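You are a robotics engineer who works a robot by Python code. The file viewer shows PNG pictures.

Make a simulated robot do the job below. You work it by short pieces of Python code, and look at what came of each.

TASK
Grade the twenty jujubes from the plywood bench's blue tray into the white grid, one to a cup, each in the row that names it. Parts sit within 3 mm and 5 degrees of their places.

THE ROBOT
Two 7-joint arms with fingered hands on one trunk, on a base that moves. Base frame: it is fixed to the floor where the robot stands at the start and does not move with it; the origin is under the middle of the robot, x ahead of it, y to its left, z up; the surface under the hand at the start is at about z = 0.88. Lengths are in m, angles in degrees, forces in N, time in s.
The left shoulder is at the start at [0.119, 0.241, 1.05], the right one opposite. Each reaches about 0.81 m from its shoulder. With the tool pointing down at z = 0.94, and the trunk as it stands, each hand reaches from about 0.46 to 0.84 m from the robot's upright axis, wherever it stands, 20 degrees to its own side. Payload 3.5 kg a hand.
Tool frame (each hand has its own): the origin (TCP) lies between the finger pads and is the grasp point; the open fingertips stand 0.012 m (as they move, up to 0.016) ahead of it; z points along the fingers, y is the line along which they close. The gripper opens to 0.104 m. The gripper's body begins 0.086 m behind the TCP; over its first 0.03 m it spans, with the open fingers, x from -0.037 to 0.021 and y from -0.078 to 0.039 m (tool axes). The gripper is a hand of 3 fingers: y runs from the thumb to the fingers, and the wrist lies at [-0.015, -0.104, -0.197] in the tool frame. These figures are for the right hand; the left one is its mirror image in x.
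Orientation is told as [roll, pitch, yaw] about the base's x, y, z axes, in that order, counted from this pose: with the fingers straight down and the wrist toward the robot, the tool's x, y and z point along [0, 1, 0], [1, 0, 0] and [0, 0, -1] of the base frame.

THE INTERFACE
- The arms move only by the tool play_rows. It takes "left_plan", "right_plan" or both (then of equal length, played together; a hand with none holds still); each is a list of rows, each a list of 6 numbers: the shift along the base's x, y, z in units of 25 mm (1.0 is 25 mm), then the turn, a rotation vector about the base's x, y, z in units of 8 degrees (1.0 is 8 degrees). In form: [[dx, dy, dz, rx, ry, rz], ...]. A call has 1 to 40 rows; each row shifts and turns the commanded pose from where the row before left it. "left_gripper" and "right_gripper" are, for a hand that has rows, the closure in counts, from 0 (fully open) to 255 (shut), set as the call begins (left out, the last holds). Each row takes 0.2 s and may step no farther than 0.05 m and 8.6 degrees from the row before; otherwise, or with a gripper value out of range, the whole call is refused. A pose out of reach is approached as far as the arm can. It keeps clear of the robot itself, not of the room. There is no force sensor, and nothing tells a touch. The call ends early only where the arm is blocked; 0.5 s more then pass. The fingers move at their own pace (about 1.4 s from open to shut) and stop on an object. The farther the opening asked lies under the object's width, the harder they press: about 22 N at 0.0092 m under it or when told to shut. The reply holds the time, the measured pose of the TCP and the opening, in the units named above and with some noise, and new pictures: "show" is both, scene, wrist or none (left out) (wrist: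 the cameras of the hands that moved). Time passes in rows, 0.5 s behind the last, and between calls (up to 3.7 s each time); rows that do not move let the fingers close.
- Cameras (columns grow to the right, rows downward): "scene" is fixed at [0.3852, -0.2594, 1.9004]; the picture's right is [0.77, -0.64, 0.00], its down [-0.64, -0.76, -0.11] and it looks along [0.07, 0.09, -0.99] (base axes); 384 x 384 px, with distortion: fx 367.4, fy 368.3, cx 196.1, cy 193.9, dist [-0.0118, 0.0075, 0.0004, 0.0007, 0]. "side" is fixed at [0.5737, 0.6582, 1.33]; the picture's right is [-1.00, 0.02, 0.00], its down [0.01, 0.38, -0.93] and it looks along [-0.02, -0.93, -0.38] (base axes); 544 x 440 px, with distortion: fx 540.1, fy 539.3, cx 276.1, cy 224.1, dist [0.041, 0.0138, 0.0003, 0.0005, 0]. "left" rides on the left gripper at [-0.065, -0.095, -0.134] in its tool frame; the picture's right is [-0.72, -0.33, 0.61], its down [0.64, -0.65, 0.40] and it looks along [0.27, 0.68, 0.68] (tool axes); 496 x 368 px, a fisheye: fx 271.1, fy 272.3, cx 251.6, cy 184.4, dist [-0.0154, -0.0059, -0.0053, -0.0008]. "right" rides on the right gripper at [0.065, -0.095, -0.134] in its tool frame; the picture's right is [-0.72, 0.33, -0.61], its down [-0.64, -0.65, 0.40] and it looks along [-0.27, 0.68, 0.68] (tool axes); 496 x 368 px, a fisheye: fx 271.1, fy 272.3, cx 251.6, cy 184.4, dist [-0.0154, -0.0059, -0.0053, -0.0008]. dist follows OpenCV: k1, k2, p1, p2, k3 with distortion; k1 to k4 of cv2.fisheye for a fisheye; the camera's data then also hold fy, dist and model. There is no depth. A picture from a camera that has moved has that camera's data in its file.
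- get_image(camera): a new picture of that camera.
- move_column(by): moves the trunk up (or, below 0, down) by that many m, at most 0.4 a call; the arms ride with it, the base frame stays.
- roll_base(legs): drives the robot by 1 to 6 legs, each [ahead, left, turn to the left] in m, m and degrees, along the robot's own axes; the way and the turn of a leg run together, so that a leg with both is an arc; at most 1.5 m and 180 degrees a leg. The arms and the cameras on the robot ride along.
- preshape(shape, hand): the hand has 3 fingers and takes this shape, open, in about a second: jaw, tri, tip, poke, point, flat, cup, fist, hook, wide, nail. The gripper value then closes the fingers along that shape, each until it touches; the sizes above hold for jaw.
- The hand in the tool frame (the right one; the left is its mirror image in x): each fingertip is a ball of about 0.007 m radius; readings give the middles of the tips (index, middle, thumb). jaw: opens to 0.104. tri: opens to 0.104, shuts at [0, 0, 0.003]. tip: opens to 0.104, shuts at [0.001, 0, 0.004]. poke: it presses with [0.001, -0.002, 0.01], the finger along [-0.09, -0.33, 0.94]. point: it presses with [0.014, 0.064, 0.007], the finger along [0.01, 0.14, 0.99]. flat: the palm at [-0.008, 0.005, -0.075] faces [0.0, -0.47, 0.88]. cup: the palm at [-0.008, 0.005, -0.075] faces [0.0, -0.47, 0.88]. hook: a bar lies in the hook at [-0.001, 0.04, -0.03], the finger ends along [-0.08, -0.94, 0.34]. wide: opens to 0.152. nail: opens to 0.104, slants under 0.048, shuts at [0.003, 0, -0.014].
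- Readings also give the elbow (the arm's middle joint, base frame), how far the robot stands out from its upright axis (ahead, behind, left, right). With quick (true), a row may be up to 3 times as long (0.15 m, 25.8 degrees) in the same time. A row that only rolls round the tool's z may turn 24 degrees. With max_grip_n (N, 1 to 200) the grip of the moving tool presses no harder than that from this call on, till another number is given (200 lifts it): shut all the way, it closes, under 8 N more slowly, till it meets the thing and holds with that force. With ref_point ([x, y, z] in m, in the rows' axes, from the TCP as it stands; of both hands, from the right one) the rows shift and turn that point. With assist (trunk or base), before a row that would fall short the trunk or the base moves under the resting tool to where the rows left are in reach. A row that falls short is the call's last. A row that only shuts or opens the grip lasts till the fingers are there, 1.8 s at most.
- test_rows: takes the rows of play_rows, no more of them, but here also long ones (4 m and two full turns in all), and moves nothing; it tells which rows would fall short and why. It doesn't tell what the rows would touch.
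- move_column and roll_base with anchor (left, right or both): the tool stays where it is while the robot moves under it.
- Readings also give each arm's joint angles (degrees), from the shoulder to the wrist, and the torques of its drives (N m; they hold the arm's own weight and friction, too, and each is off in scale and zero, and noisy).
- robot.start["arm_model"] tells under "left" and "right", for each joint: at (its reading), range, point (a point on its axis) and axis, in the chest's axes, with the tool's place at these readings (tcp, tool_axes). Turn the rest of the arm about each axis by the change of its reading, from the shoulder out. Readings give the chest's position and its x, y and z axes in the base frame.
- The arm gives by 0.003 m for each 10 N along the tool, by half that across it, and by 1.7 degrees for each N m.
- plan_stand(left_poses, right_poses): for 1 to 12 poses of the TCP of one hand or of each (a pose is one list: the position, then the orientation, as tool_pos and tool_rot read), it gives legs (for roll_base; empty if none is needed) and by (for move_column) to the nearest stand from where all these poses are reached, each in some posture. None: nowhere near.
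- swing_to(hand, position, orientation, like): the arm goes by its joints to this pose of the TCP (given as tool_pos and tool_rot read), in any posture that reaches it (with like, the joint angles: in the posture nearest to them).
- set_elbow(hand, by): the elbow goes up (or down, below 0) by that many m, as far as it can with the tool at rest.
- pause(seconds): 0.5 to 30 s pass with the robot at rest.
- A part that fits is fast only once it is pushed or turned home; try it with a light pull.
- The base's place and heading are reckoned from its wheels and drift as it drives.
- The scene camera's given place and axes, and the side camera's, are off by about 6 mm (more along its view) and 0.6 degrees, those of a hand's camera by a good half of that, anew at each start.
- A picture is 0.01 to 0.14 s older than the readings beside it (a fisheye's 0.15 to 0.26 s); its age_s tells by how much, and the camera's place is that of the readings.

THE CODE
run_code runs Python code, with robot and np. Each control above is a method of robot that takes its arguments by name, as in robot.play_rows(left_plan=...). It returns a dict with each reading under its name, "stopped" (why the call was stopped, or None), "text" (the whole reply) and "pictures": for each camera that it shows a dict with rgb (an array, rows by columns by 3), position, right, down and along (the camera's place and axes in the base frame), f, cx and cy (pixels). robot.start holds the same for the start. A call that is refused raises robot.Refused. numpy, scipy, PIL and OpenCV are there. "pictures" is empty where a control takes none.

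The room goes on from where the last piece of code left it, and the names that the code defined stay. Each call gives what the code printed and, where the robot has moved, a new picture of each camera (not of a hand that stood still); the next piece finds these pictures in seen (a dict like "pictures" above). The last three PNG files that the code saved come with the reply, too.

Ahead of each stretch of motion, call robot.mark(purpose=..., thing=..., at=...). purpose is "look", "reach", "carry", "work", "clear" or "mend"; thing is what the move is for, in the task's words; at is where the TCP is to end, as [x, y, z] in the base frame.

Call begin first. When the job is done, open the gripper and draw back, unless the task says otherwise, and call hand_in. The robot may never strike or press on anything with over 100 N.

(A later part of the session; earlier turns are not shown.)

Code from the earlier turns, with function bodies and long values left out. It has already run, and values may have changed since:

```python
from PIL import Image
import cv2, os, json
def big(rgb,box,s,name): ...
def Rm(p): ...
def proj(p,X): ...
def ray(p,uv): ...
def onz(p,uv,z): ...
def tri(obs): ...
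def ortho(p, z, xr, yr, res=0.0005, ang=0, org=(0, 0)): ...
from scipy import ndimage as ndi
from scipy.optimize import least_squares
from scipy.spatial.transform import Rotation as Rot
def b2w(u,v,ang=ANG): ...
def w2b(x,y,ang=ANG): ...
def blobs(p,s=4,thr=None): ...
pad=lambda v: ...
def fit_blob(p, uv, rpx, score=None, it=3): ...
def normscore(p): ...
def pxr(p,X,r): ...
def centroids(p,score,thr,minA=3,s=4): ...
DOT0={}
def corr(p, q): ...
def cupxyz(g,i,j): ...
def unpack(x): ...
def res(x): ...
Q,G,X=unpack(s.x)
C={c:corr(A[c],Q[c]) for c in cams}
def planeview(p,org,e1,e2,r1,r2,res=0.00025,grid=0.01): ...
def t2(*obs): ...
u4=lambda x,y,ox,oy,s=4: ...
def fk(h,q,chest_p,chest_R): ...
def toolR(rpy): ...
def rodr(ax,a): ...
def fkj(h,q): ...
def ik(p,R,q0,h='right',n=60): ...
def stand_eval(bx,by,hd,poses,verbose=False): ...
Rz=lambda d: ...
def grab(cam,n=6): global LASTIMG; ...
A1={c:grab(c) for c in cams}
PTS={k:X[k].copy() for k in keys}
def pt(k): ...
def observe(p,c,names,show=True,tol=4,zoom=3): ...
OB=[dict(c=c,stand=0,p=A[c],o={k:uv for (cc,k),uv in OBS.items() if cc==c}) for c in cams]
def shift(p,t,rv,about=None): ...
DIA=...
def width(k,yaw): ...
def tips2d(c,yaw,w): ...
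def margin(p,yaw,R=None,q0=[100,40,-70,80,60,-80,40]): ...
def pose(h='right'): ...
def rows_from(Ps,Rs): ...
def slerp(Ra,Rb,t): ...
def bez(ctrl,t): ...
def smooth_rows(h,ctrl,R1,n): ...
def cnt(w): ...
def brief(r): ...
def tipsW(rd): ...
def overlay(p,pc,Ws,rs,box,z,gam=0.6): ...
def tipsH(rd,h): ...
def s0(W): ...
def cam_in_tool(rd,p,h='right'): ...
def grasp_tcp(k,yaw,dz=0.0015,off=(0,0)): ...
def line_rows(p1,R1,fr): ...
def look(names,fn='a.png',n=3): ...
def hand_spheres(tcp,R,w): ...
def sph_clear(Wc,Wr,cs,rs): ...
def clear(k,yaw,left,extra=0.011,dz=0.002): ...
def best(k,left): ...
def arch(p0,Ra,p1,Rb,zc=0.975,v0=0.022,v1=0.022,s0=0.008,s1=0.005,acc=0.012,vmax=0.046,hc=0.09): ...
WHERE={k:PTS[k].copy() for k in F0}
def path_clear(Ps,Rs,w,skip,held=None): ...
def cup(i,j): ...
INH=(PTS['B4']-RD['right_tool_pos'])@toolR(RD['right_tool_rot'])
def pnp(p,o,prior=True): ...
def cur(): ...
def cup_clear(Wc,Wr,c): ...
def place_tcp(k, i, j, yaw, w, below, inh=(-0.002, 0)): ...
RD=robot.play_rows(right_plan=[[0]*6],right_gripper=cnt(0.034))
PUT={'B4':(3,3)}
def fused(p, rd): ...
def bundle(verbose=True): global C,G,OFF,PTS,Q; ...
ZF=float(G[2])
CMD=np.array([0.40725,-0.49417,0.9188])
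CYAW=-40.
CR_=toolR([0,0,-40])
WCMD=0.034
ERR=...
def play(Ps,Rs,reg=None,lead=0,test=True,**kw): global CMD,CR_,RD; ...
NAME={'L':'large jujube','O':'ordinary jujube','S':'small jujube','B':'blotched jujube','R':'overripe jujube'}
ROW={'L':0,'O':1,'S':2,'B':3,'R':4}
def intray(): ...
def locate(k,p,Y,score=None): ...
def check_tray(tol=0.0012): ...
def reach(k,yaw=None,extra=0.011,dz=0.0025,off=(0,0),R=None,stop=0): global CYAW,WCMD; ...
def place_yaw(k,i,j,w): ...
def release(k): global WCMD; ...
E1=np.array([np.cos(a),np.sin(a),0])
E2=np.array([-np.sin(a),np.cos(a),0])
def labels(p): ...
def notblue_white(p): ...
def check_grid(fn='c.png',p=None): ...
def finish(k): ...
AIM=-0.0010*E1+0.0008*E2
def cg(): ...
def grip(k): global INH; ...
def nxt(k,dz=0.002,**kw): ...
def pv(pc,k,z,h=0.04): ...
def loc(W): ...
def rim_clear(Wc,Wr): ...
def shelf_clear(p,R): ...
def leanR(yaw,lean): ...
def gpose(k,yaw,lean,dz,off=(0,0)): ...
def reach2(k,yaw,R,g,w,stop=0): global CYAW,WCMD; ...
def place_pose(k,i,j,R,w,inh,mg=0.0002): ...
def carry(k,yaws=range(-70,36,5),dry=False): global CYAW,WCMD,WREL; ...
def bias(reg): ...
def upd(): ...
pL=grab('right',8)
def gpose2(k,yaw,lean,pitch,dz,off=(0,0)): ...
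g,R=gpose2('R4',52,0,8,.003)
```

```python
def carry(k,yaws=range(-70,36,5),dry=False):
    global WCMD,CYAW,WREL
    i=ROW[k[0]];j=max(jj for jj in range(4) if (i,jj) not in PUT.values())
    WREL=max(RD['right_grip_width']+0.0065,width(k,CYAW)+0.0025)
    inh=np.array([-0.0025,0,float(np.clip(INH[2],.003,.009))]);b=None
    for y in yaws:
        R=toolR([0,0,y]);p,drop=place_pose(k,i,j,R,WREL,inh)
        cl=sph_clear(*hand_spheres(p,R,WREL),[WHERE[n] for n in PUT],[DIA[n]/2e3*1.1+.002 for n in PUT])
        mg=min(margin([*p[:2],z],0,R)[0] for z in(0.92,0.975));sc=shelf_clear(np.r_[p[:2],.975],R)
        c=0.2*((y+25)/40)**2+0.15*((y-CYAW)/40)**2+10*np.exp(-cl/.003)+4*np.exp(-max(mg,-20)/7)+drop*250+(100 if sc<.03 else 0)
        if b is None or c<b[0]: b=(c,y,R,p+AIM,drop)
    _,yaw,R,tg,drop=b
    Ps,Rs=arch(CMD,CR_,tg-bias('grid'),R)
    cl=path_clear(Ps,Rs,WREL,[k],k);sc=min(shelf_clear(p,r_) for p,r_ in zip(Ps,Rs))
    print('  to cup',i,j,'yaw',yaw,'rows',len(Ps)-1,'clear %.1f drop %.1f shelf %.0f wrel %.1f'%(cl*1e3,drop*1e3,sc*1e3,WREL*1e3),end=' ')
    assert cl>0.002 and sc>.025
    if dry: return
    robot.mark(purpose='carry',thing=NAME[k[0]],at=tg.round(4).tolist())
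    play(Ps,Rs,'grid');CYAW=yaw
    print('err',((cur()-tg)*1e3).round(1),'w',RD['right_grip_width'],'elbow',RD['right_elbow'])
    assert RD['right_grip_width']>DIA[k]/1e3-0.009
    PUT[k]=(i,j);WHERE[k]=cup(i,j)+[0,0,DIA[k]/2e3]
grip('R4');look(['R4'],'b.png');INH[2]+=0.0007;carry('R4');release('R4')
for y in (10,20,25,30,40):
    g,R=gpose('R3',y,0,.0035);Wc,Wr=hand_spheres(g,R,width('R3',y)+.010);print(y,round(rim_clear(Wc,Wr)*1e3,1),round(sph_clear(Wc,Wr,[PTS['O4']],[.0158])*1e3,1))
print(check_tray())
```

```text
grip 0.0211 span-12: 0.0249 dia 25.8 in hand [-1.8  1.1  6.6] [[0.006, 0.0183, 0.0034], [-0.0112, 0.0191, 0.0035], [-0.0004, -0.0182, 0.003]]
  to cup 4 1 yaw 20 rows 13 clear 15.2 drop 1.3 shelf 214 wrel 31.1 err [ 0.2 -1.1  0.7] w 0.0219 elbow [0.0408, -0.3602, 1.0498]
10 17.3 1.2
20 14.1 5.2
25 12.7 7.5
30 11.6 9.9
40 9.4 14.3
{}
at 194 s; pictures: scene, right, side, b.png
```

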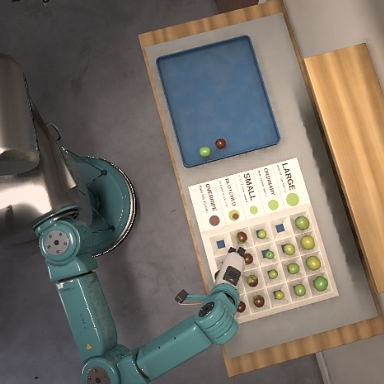

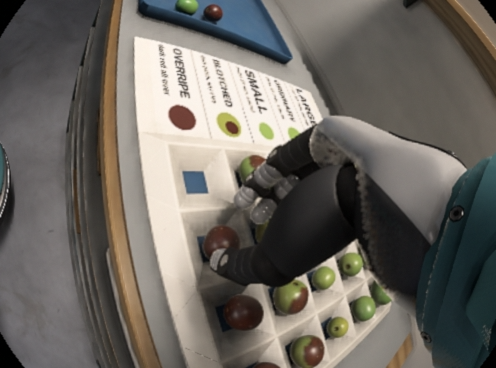

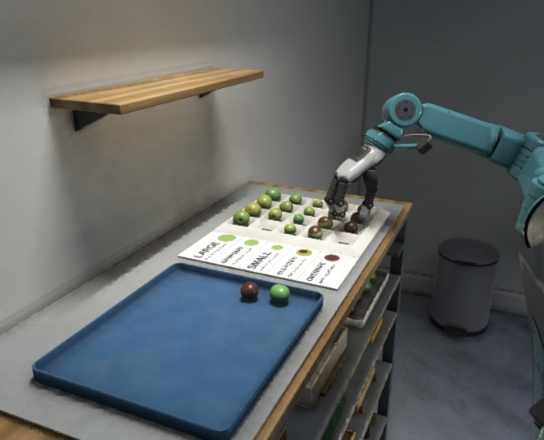

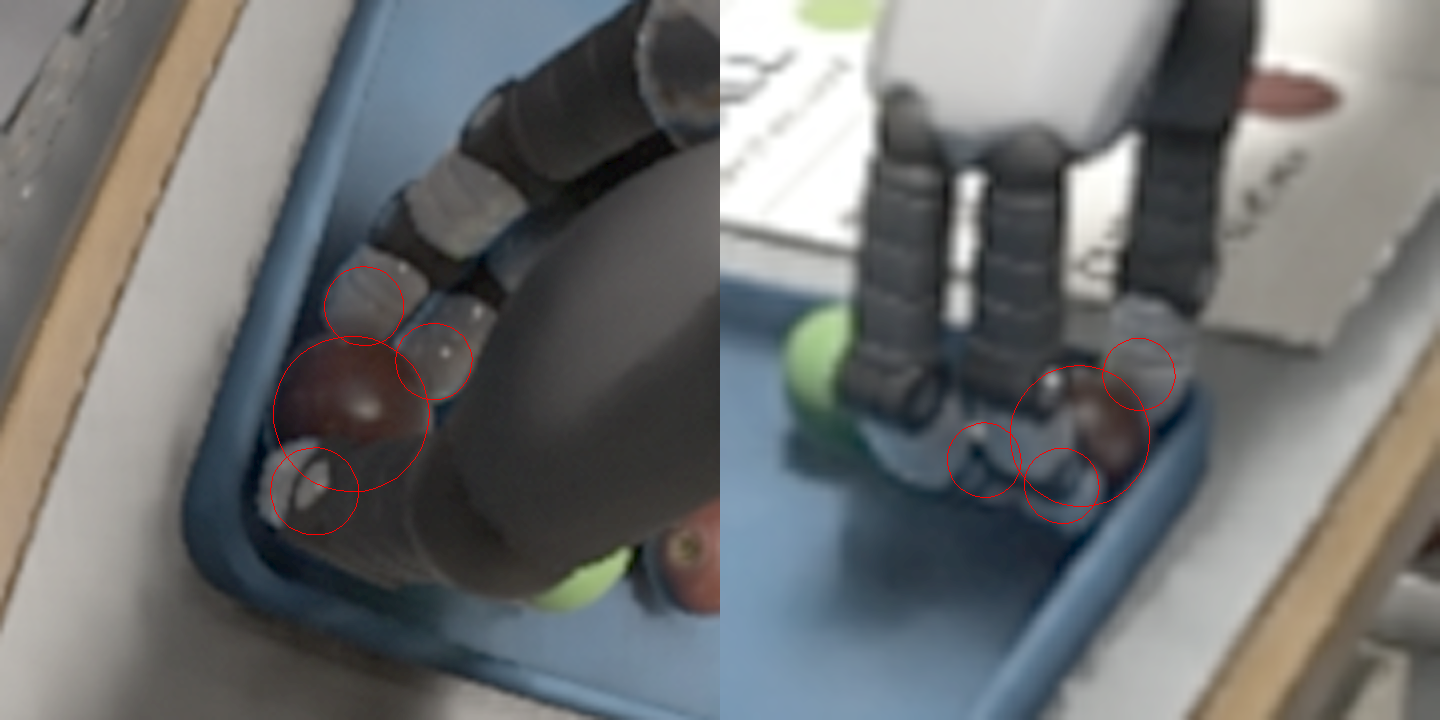

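```python
g,R=gpose('R3',32,0,.003);reach2('R3',32,R,g,width('R3',32)+.010);look(['R3'],'b.png')
grip('R3');INH[2]+=0.0007;carry('R3');release('R3')
print(check_tray())
g,R=gpose('O4',-15,0,.003);reach2('O4',-15,R,g,width('O4',-15)+.010);look(['O4']);upd()
```

```text
R3 yaw 32 w 36.3 rows 13 clear 11.0 rim 10.8 shelf 163 err [ 0.6 -0.1  1. ] elbow [0.2988, -0.3447, 1.0717]
  grip 0.021 span-12: 0.0245 dia 25.5 in hand [-1.5 -0.8  7.7] [[0.0059, 0.0164, 0.0042], [-0.0112, 0.0162, 0.004], [-0.0001, -0.0202, 0.0029]]
  to cup 4 0 yaw 25 rows 12 clear 12.4 drop 0.8 shelf 163 wrel 28.8 err [ 1.  -0.2  0.1] w 0.021 elbow [0.0615, -0.3701, 1.055]
t 202.8 stop None pos [0.423, -0.3142, 0.9411] rot [-0.1, 0.0, 25.6] w 0.0289 elbow [0.0668, -0.3707, 1.053] q [111.6, 101.2, -77.2, 115.7, 109.7, -71.9, -20.4]
time_s: 202.8
left_tool_pos: [0.529, 0.471, 0.9819]
left_tool_rot: [0.0, 0.0, -10.0]
left_grip_width: 0.1035
left_shape: jaw
left_fingertips: [[-0.0059, 0.0583, 0.0034], [0.0112, 0.0582, 0.0038], [-0.0003, -0.0589, 0.0017]]
left_joint angles: [130.3, 98.2, -78.5, 139.4, 90.3, -87.9, 41.4]
left_joint torques: [2.18, -3.97, 4.27, -0.99, -0.37, 0.36, 0.07]
left_elbow: [0.2728, 0.696, 1.0487]
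right_tool_pos: [0.423, -0.3142, 0.9411]
right_tool_rot: [-0.1, 0.0, 25.6]
right_grip_width: 0.0289
right_shape: jaw
right_fingertips: [[0.0057, 0.0218, 0.0043], [-0.0114, 0.0206, 0.0043], [-0.0003, -0.0234, 0.0033]]
right_joint angles: [111.6, 101.2, -77.2, 115.7, 109.7, -71.9, -20.4]
right_joint torques: [3.7, -1.1, 5.52, -0.54, 0.21, 0.65, 0.03]
right_elbow: [0.0668, -0.3707, 1.053]
right joints allow a turn about the tool's z of: [90.0, -160.0]
trunk travel left (down, up): [-0.152, 0.602]
robot x, y, heading: [0.0791, 0.1809, -9.9]
stands out: [0.487, 0.24, 0.609, 0.6]
chest position: [0.1755, 0.1618, 1.0561]
chest axes: [[0.9461, -0.1678, -0.2771], [0.1746, 0.9846, 0.0], [0.2729, -0.0484, 0.9608]]
Traceback (most recent call last):
  File "code50", line 3, in <module>
    grip('R3');INH[2]+=0.0007;carry('R3');release('R3')
                                          ~~~~~~~^^^^^^
  File "code28", line 79, in release
    play([CMD,CMD+[0,0,.010],up],[CR_]*3,lead=1,right_gripper=cnt(WREL));WCMD=WREL
    ~~~~^^^^^^^^^^^^^^^^^^^^^^^^^^^^^^^^^^^^^^^^^^^^^^^^^^^^^^^^^^^^^^^^
  File "code28", line 14, in play
    if RD['stopped'] or np.linalg.norm(e)>.004: brief(RD);print(RD['text']);raise RuntimeError('off %s'%e)
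                                                                            ^^^^^^^^^^^^^^^^^^^^^^^^^^^^^^
RuntimeError: off [ 0.00342533  0.00249109 -0.00100086]
at 203 s; pictures: scene, right, side, b.png
```

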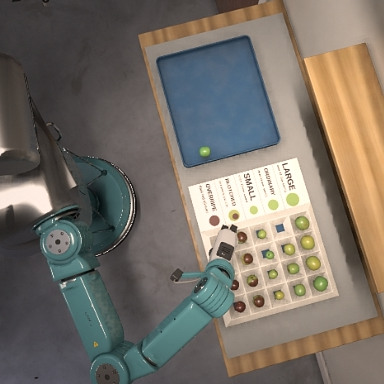

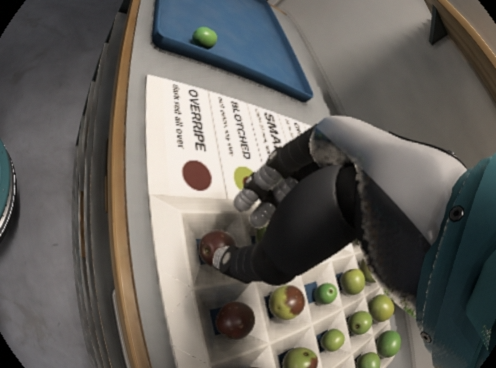

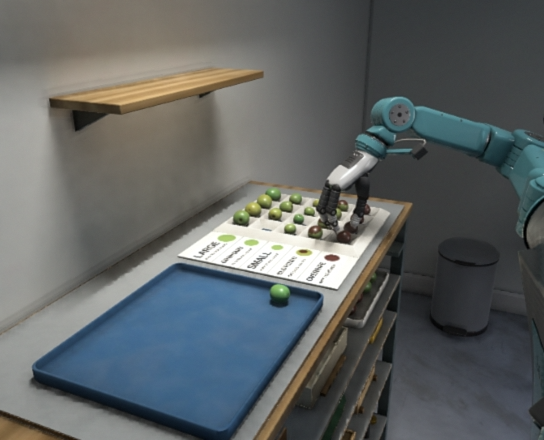

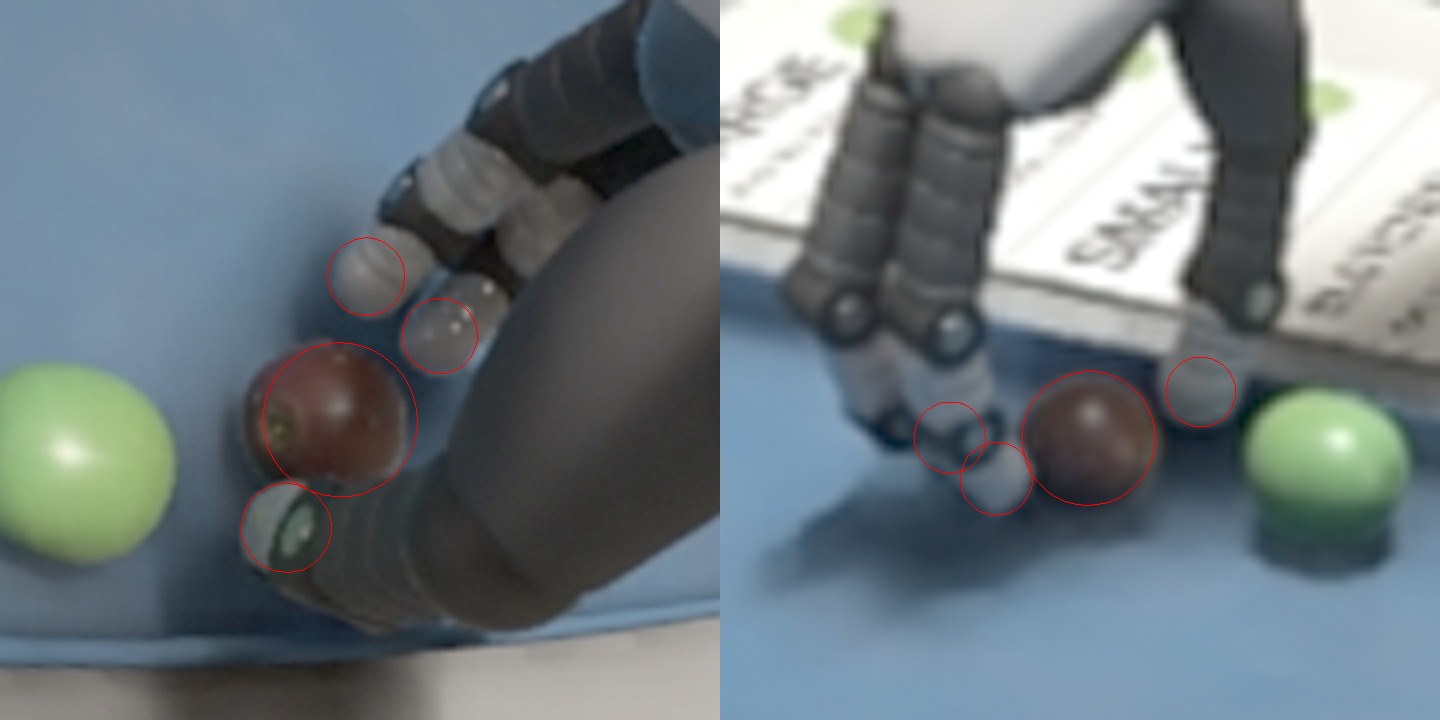

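```python
WCMD=WREL
def play(Ps,Rs,reg=None,lead=0,test=True,**kw):
    global RD,CMD,CR_
    rows=[[0.]*6]*lead+(rows_from(Ps,Rs) if len(Ps)>1 else [])
    if test and len(Ps)>1:
        t=robot.test_rows(right_plan=rows)
        assert 'every row is in reach' in t['text'],t['text']
    RD=robot.play_rows(right_plan=rows,**kw);CMD=np.array(Ps[-1]);CR_=Rs[-1]
    e=cur()-CMD
    if RD['stopped'] or np.linalg.norm(e-bias(reg or 'grid'))>.004: brief(RD);print(RD['text']);raise RuntimeError('off %s'%e)
    if reg: ERR[reg].append(e)
    return e
print(check_tray(),bias('tray'),bias('grid'))
g,R=gpose('O4',-15,0,.003);reach2('O4',-15,R,g,width('O4',-15)+.010);look(['O4']);upd()
```

```text
{} [ 0.00239269  0.00155371 -0.00010099] [0.00256875 0.00092375 0.00030857]
O4 yaw -15 w 40.7 rows 11 clear 20.5 rim 15.1 shelf 246 err [-0.6  1.1 -0.4] elbow [0.3207, -0.3283, 1.0779]
{'B4': (-0.2, -0.2), 'R2': (4.6, -1.6), 'L3': (1.7, 0.7), 'O3': (0.9, -1.3), 'O2': (-0.1, 0.9), 'B1': (-1.7, -1.2), 'S2': (0.4, -0.0), 'B3': (-0.3, 0.7), 'L2': (-1.1, 1.1), 'L1': (0.1, 1.0), 'S1': (-0.1, 0.4), 'R1': (3.2, 1.4), 'O1': (4.5, -4.0), 'B2': (2.8, 4.9), 'S4': (6.2, -5.0), 'S3': (1.1, -2.5), 'L4': (1.5, -2.0), 'R4': (1.3, -0.6), 'R3': (-1.0, -1.1)}
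at 205 s; pictures: scene, right, side, a.png, c.png
```

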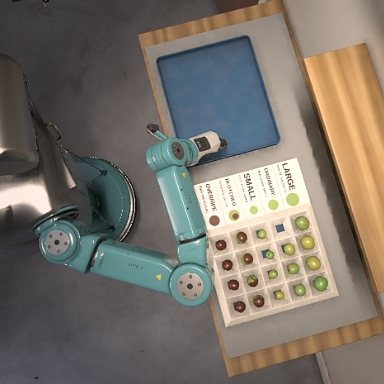

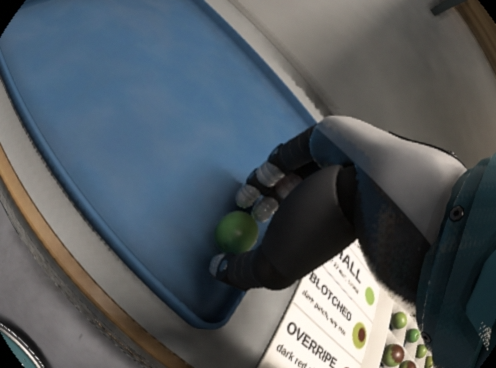

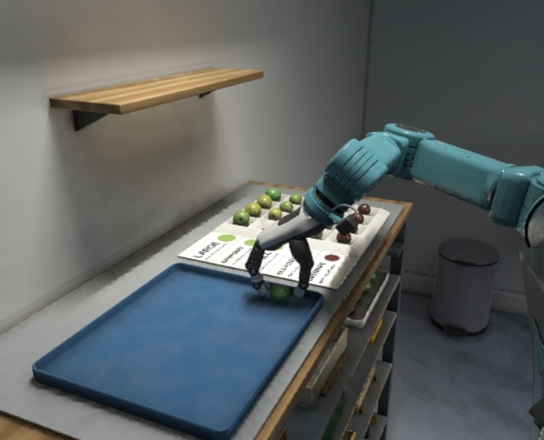

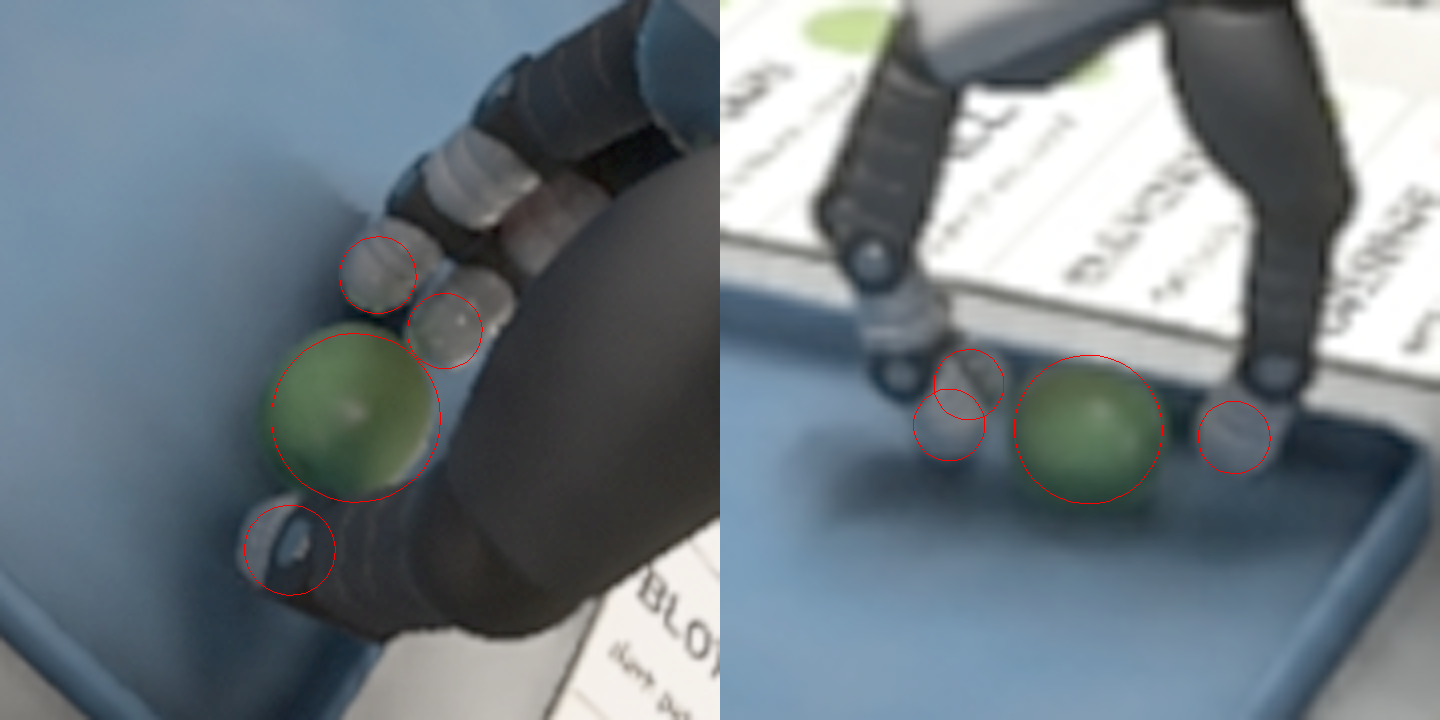

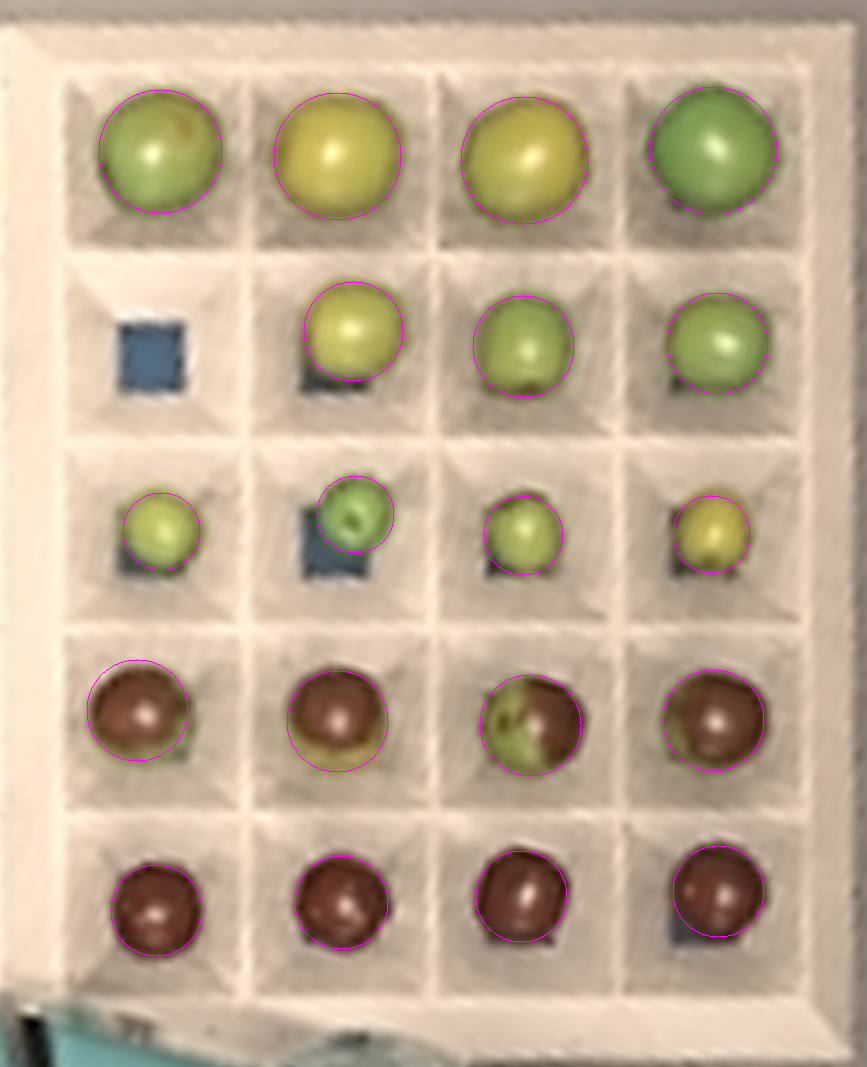

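```python
def fit_circle(pc,rgb,Y,r0,score,it=4):
    # outline of a ball of unknown radius, seen by camera pc; returns the pixel of its middle
    uv=proj(pc,Y)[0];rp=pxr(pc,Y,r0)
    for _ in range(it):
        th=np.linspace(0,2*np.pi,64,endpoint=False);rs=np.arange(0.72*rp,1.35*rp,0.05)
        v=ndi.map_coordinates(score,[uv[1]+np.sin(th)[:,None]*rs,uv[0]+np.cos(th)[:,None]*rs],order=3,mode='nearest')
        gr=-ndi.gaussian_filter1d(v,5,axis=1,order=1,mode='nearest');r=rs[gr.argmax(1)];wt=np.clip(gr.max(1)/np.median(gr.max(1)),0,1)
        pts=uv+np.stack([np.cos(th)*r,np.sin(th)*r],1)
        def res(q):
            d=pts-q[:2];a=np.arctan2(d[:,1],d[:,0]);return np.r_[(np.hypot(*d.T)-q[2]-q[3]*np.cos(2*a)-q[4]*np.sin(2*a))*wt,q[3]*2,q[4]*2]
        q=least_squares(res,[*uv,np.median(r),0,0],loss='cauchy',f_scale=.25).x;uv=q[:2]
    return uv,q,pts
def sc_white(rgb):
    im=rgb.astype(float);R_,G_,B=im[...,0],im[...,1],im[...,2]
    sat=(np.maximum(R_,G_)-B)/(np.maximum(R_,G_)+10)
    return -np.clip(B,60,170)/110+np.clip(sat,0.12,0.45)*2.0-np.clip((B-R_)/40,0,1)*0.8
def measure(fn='c.png',n=16,ks=None):
    p=grab('scene',n);pc=C['scene']|{'rgb':p['rgb']};sc=sc_white(p['rgb']);out={}
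    v=planeview(pc,np.r_[G[:2],G[2]+.014],-E2,-E1,(-.13,.13),(-.16,.16),res=0.00025,grid=0)
    def px(W):
        W=onz(pc,W,G[2]+.014)-np.r_[G[:2],0];return np.stack([(-W@E2+.13)/.00025,(-W@E1+.16)/.00025],1)
    for k,(i,j) in PUT.items():
        c=cup(i,j)+[0,0,DIA[k]/2e3+.0003];Y0=np.r_[WHERE[k][:2],c[2]]
        uv,q,pts=fit_circle(pc,p['rgb'],Y0,DIA[k]/2e3*1.08,sc);d=onz(pc,uv,c[2])[0]-c;out[k]=np.array([d@E1,d@E2])*1e3
        for t in px(pts): cv2.circle(v,tuple(map(int,t)),1,(255,0,255),-1)
        cv2.drawMarker(v,tuple(map(int,px(proj(pc,c))[0])),(0,0,255),0,14,1);cv2.circle(v,tuple(map(int,px(uv)[0])),3,(255,0,0),-1)
    Image.fromarray(v).save(fn)
    for i in range(5): print('  '.join('%s (%4.1f,%4.1f)=%3.1f'%(k,*out[k],np.hypot(*out[k])) for k in sorted(PUT,key=lambda k:PUT[k][1]) if PUT[k][0]==i))
    return out
M=measure()
# check of the scene camera on the one empty cup and the empty grid
p=grab('scene',8);im=p['rgb'].astype(float);ce=centroids(p,im[...,2]-im[...,0],5);uv=proj(C['scene'],cup(1,0))[0];i=np.hypot(*(ce[:,:2]-uv).T).argmin()
print(loc(onz(C['scene'],ce[i,:2],G[2])[0]-cup(1,0))*1e3)
print(np.array([loc(onz(C['scene'],uv,G[2])[0]-pt(k))[0] for k,uv in OB[4]['o'].items()]).mean(0)*1e3)
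```

```text
L4 ( 1.3,-1.8)=2.3  L1 ( 0.2, 0.9)=0.9  L2 (-1.2, 1.0)=1.5  L3 ( 1.7, 0.9)=1.9
O1 ( 3.5,-3.5)=5.0  O2 (-0.0, 1.0)=1.0  O3 ( 0.8,-1.4)=1.6
S3 ( 0.5,-1.9)=2.0  S4 ( 5.9,-4.6)=7.5  S1 (-0.1, 0.6)=0.6  S2 ( 0.5, 0.1)=0.6
B2 ( 1.0, 3.2)=3.3  B3 (-0.1, 1.0)=1.0  B1 (-1.7,-1.5)=2.3  B4 (-0.4,-0.1)=0.5
R3 (-1.1,-1.1)=1.5  R4 ( 1.3,-0.6)=1.5  R1 ( 3.1, 1.6)=3.5  R2 ( 4.3,-1.1)=4.4
[[-0.07252083  0.16866917]]
[0.05053637 0.0199347 ]
at 205 s; pictures: c.png
```

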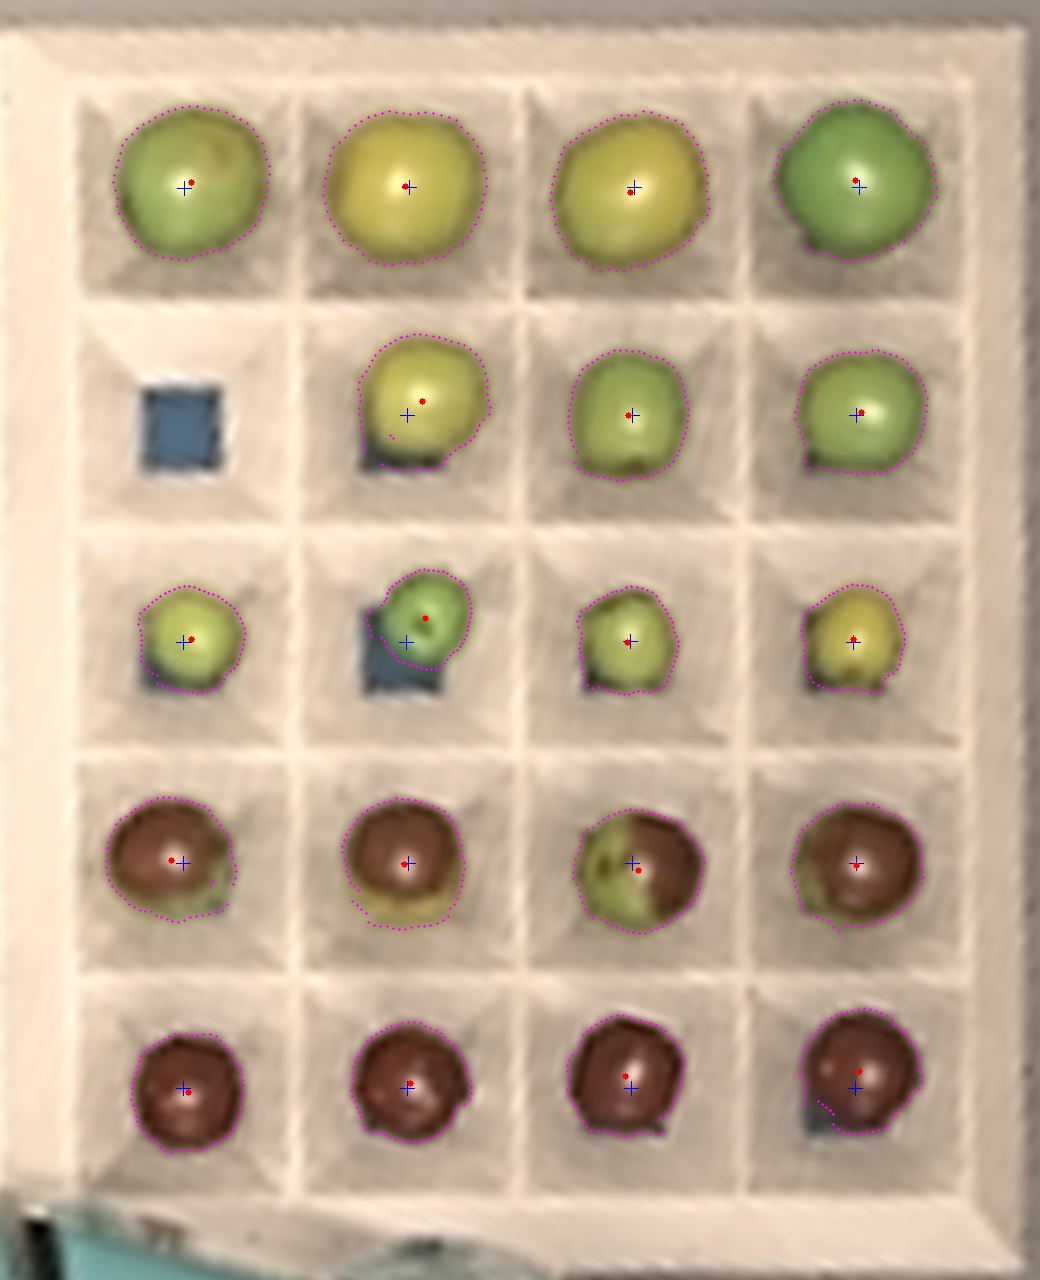

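```python
M0=check_grid()
OFFS={k:(M[k]+np.array(M0[k]))/2 if k!='B2' else M[k]+[.3,.3] for k in M}
for k in OFFS: WHERE[k]=cup(*PUT[k])+(OFFS[k][0]*E1+OFFS[k][1]*E2)/1e3+[0,0,DIA[k]/2e3+.0003]
grip('O4');INH[2]+=0.0007;carry('O4');release('O4')
def search(k,top=6,wid=None,gap=0.007):
    c=cup(*PUT[k]);F=WHERE[k];res=[];wid=wid or DIA[k]/1e3*1.06
    nb=[n for n in PUT if n!=k];cs=[WHERE[n] for n in nb];rs=[DIA[n]/2e3*1.1 for n in nb]
    for yaw in range(-90,61,10):
        for pitch in (-15,-8,0,8,15):
            for lean in (-12,0,12):
                R=leanR(yaw,lean)@Rot.from_euler('x',pitch,degrees=True).as_matrix()
                for h in np.arange(0,.011,.0005):
                    g=F+R@np.array([.0022,0,-.0037-h]);Wc,Wr=hand_spheres(g,R,wid+gap)
                    if cup_clear(Wc[[0,1,5,6,9,10]],Wr[[0,1,5,6,9,10]],c)>=0: break
                g2=np.r_[c[:2],F[2]]+R@np.array([.0022,0,-.0037-h]);W2,_=hand_spheres(g2,R,wid+.003)
                rel=cup_clear(W2[[0,1,5,6,9,10]],Wr[[0,1,5,6,9,10]],c)
                cl=min(sph_clear(Wc,Wr,cs,rs),sph_clear(W2,Wr,cs,rs))
                res.append([h*1e3+max(0,-rel)*1e3+abs(pitch)*.03+abs(lean)*.04+10*np.exp(-cl/.002),yaw,pitch,lean,h*1e3,rel*1e3,cl*1e3,g,R])
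    res.sort(key=lambda t:t[0]);out=[]
    for t in res:
        mg=min(margin(t[7]+[0,0,z],0,t[8])[0] for z in (0,.05));sc=shelf_clear(t[7]+[0,0,.06],t[8])
        if mg>5 and sc>.03:
            out.append(t);print(k,np.round(t[:7],1),'ik',round(mg))
            if len(out)>=top: break
    return out
SR={k:search(k) for k in ('O1','S4','B2','R1','R2')}
```

```text
grip 0.0234 span-12: 0.0260 dia 28 in hand [-2.9  1.1  6.7] [[0.0057, 0.0175, 0.0036], [-0.012, 0.0175, 0.0036], [-0.0009, -0.0205, 0.0029]]
  to cup 1 0 yaw 25 rows 12 clear 15.1 drop 1.3 shelf 83 wrel 33.2 err [0.  0.8 0.4] w 0.0217 elbow [0.2241, -0.3726, 1.051]
O1 [  4.  -70.   -8.    0.    3.5   0.2   7.5] ik 17
O1 [  4.7 -60.   -8.    0.    3.5   0.5   4.6] ik 23
O1 [  5.3 -80.   -8.    0.    4.   -0.9   7.5] ik 13
O1 [ 5.7 40.   0.   0.   5.5  0.5  7.4] ik 19
O1 [  6.3 -60.  -15.   12.    4.5  -0.7   8.1] ik 34
O1 [  6.4 -70.   -8.   12.    5.5   1.7   8.6] ik 24
S4 [  6.1 -60.  -15.    0.    4.5  -1.1  12.5] ik 21
S4 [  6.5 -70.  -15.    0.    4.5  -1.6  14.5] ik 12
S4 [  7.1 -60.  -15.   12.    6.   -0.1  10. ] ik 22
S4 [  7.2  10.   -8.  -12.    5.5  -0.8   8. ] ik 41
S4 [  7.2 -70.   -8.    0.    7.    2.1  14.2] ik 12
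S4 [  7.2 -80.   -8.    0.    7.    0.9  13.9] ik 8
B2 [ 3.7 30.  -8.   0.   3.5  0.5 13.8] ik 41
B2 [ 4.2 20.  -8.   0.   4.   0.6 16.7] ik 34
B2 [ 4.8 30.  -8.  12.   4.   1.  11. ] ik 36
B2 [ 5.  40.  -8.   0.   4.  -0.7  8.6] ik 39
B2 [  5.2 -60.    0.   12.    4.5  -0.2  12.4] ik 16
B2 [  5.2 -60.   -8.   12.    4.5   1.3  13.7] ik 10
R1 [ 4.3 30.  -8.   0.   4.   0.8 11.8] ik 33
R1 [  4.4 -60.   -8.   12.    3.5   0.6   8.3] ik 11
R1 [ 4.8 20.  -8.   0.   4.5  0.8  9.9] ik 34
R1 [  5.  -60.   -8.    0.    4.5   1.1   7.2] ik 11
R1 [  5.4 -50.   -8.   12.    4.   -0.4   7.4] ik 14
R1 [  5.4 -50.   -8.    0.    4.5  -0.3   6.6] ik 11
R2 [  4.8 -70.   -8.    0.    4.5   0.8  10.1] ik 18
R2 [ 4.9 20.  -8.   0.   4.5  0.8  8.7] ik 35
R2 [  4.9  20.   -8.  -12.    4.   -0.1  10.4] ik 30
R2 [  5.  -50.   -8.   12.    3.   -1.    7.3] ik 23
R2 [  5.3 -60.   -8.   12.    4.5   1.3   9.5] ik 20
R2 [  5.4 -60.   -8.    0.    5.    1.5   8. ] ik 19
at 212 s; pictures: scene, right, side, c.png
```

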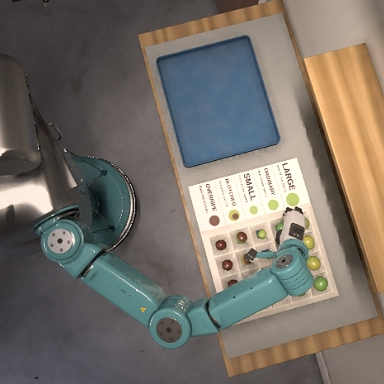

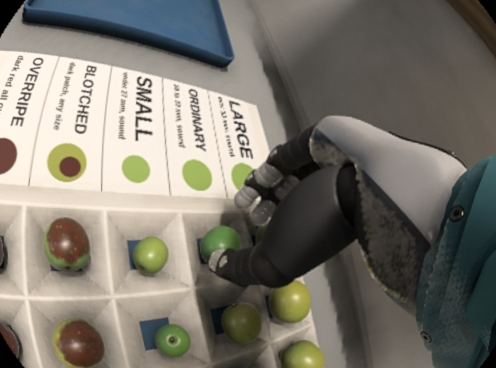

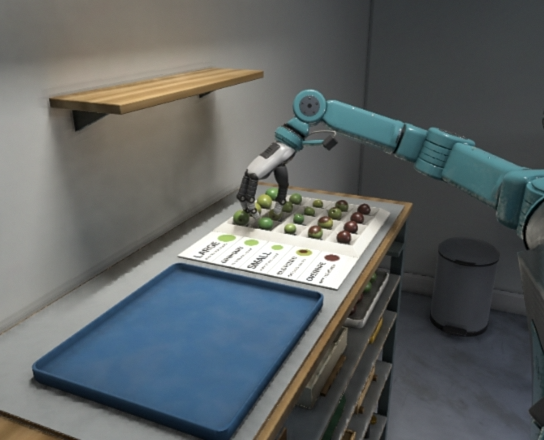

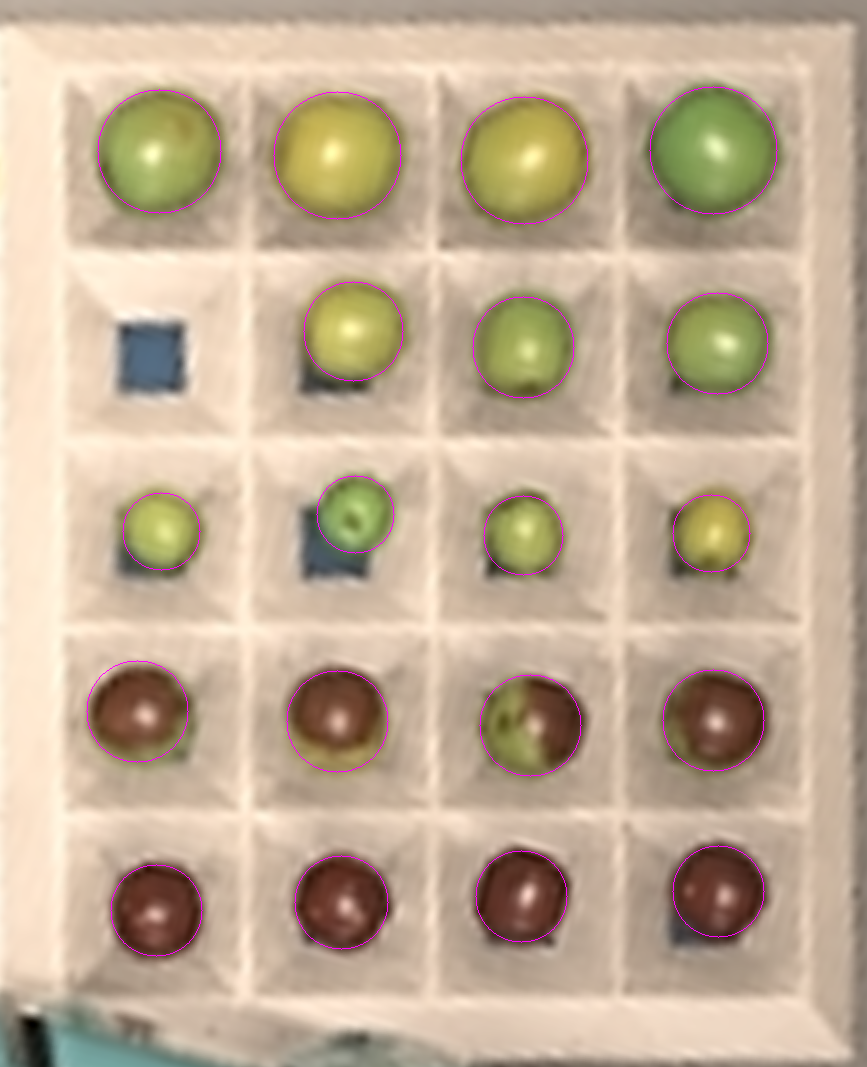

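```python
AIM2=-0.0008*E1+0.0013*E2
TIPS=[0,1,5,6,9,10]
def seat_pose(k,yaw,pitch,lean,wid,gap):
    c=cup(*PUT[k]);F=WHERE[k];R=leanR(yaw,lean)@Rot.from_euler('x',pitch,degrees=True).as_matrix()
    for h in np.arange(0,.011,.00025):
        g=F+R@np.array([.0025,0,-.0037-h]);Wc,Wr=hand_spheres(g,R,wid+gap)
        if cup_clear(Wc[TIPS],Wr[TIPS],c)>=0: break
    return g,R,h
def seat_reach(k,yaw,pitch,lean=0,wid=None,gap=0.007,zc=0.962):
    global WCMD,CYAW,WID
    WID=wid or DIA[k]/1e3*1.06
    g,R,h=seat_pose(k,yaw,pitch,lean,WID,gap);w=WID+gap
    if abs(w-WCMD)<0.0031: w=WCMD if WCMD>w-0.0015 else WCMD+0.0032
    Ps,Rs=arch(CMD,CR_,g+AIM2-bias('grid'),R,zc=zc,v0=0.0,v1=0.02,s1=0.004)
    cl=path_clear(Ps,Rs,w,[k]);sc=min(shelf_clear(p,r_) for p,r_ in zip(Ps,Rs))
    print(k,'h %.1f w %.1f rows %d clear %.1f shelf %.0f'%(h*1e3,w*1e3,len(Ps)-1,cl*1e3,sc*1e3),end=' ')
    assert cl>0.003 and sc>0.025
    robot.mark(purpose='mend',thing=NAME[k[0]]+' that rolled off the middle of its cup',at=g.round(4).tolist())
    play(Ps,Rs,'grid',right_gripper=cnt(w));WCMD=w;CYAW=yaw
    print('err',((cur()-g-AIM2)*1e3).round(1))
    global GT; GT=g+AIM2
    return look([WHERE[k]])
seat_reach('B2',25,-8,wid=.0305);brief(RD)
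```

```text
B2 h 3.3 w 37.5 rows 8 clear 17.0 shelf 82 err [-0.5 -1.   3.4]
t 213.9 stop None pos [0.4739, -0.3367, 0.9185] rot [-0.4, -8.2, 25.4] w 0.0366 elbow [0.0866, -0.3752, 1.0573] q [99.1, 97.9, -74.7, 106.9, 114.8, -57.4, -31.2]
at 214 s; pictures: scene, right, side, a.png
```

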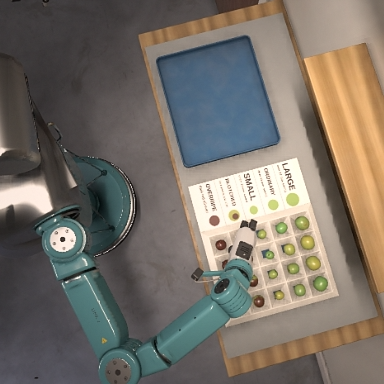

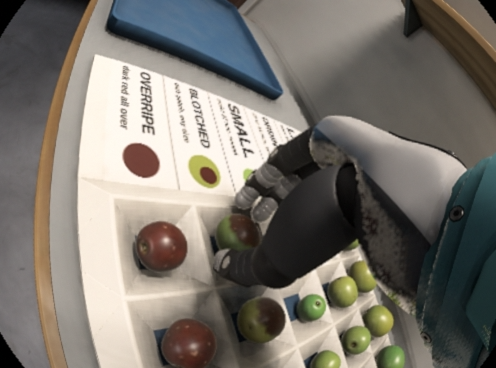

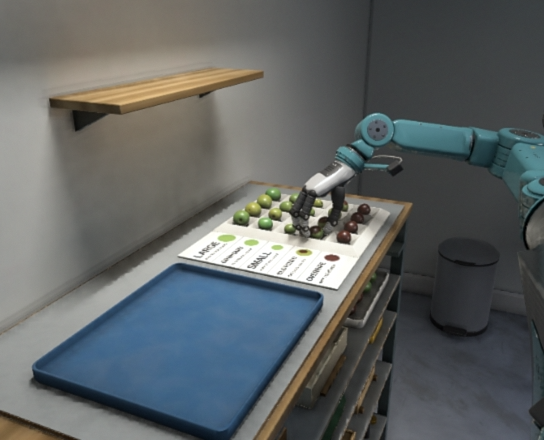

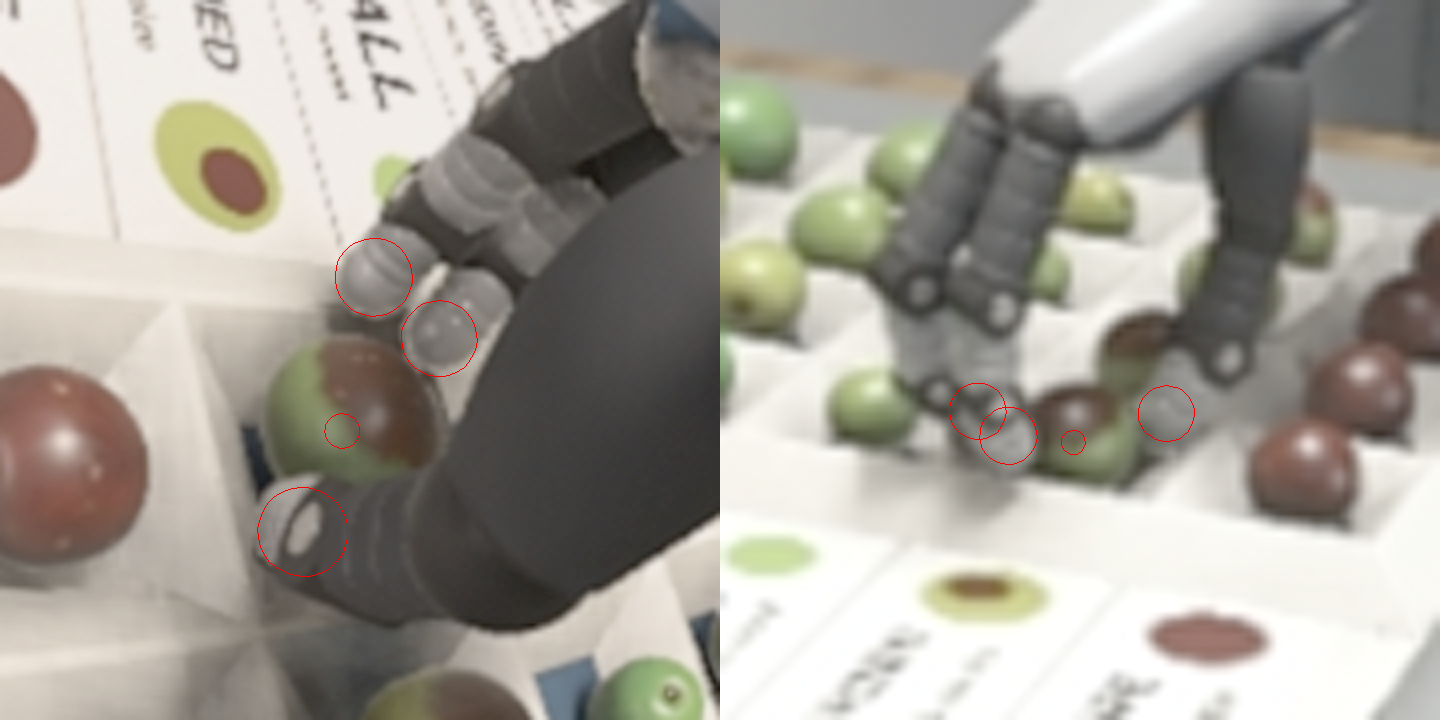

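```python
print(RD['text']);print(CMD,cur(),bias('grid'),ERR['grid'][-3:])
T=tipsW(RD);c=cup(3,0)
print('tips in cup frame',np.c_[loc(T-c),T[:,2]-ZF].round(4),[round(cup_clear(T[i:i+1],[.007],c)*1e3,1) for i in range(3)])
print('tip to fruit centre',np.linalg.norm(T-WHERE['B2'],axis=1).round(4))
p=grab('scene',10)
d=np.abs(p['rgb'].astype(float)-A1['scene']['rgb']).mean(2)
v1=planeview(C['scene']|{'rgb':p['rgb']},np.r_[G[:2],G[2]],-E2,-E1,(-.28,.15),(-.18,.18),res=0.0005,grid=0.02)
v2=planeview(C['scene']|{'rgb':A1['scene']['rgb']},np.r_[G[:2],G[2]],-E2,-E1,(-.28,.15),(-.18,.18),res=0.0005,grid=0.02)
Image.fromarray(np.hstack([v1,v2])).save('b.png')
o,v=observe(p,'scene',list(DOT0),tol=4);print({k:(loc(onz(C['scene'],uv,PTS[k][2])[0]-PTS[k])*1e3).round(1).tolist() for k,uv in o.items()})
pr=grab('right',8);Image.fromarray(overlay(pr,corr(pr,Q['right']),[],[],np.array([170,150,300,300]),8)).save('a.png')
```

```text
time_s: 213.9
left_tool_pos: [0.5294, 0.4702, 0.9831]
left_tool_rot: [0.0, 0.0, -10.0]
left_grip_width: 0.1035
left_shape: jaw
left_fingertips: [[-0.0059, 0.0583, 0.0034], [0.0112, 0.0582, 0.0038], [-0.0003, -0.0589, 0.0017]]
left_joint angles: [130.5, 98.1, -78.3, 139.4, 90.5, -88.1, 41.4]
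left_joint torques: [2.0, -4.15, 4.23, -1.09, -0.37, 0.36, 0.06]
left_elbow: [0.2727, 0.6966, 1.0486]
right_tool_pos: [0.4739, -0.3367, 0.9185]
right_tool_rot: [-0.4, -8.2, 25.4]
right_grip_width: 0.0366
right_shape: jaw
right_fingertips: [[0.0063, 0.0262, 0.0033], [-0.0108, 0.0253, 0.0034], [-0.0018, -0.0243, 0.0024]]
right_joint angles: [99.1, 97.9, -74.7, 106.9, 114.8, -57.4, -31.2]
right_joint torques: [3.08, 1.18, 4.07, 0.21, 0.19, -0.43, 0.12]
right_elbow: [0.0866, -0.3752, 1.0573]
right joints allow a turn about the tool's z of: [180.0, -150.0]
trunk travel left (down, up): [-0.152, 0.602]
robot x, y, heading: [0.0791, 0.1808, -9.9]
stands out: [0.54, 0.24, 0.609, 0.607]
chest position: [0.1757, 0.1621, 1.0552]
chest axes: [[0.9457, -0.1678, -0.2783], [0.1746, 0.9846, -0.0002], [0.274, -0.0484, 0.9605]]
[ 0.47248308 -0.33699709  0.91481632] [ 0.47461338 -0.33712911  0.91888605] [0.00250342 0.00076982 0.00142387] [array([0.00333101, 0.00118618, 0.00043918]), array([0.00258835, 0.00176539, 0.00072248]), array([ 0.0021303 , -0.00013202,  0.00406973])]
tips in cup frame [[ 0.0092  0.0289  0.0246]
 [ 0.0217  0.0172  0.0245]
 [-0.0168 -0.0147  0.0183]] [np.float64(3.9), np.float64(5.2), np.float64(3.3)]
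tip to fruit centre [0.0286 0.0267 0.0259]
{'D0': [[-0.1, -0.3]], 'D1': [[-0.2, -0.2]], 'D2': [[-0.1, 0.0]], 'D3': [[-0.2, 0.2]], 'D4': [[-0.2, 0.2]]}
at 214 s; pictures: b.png, a.png
```

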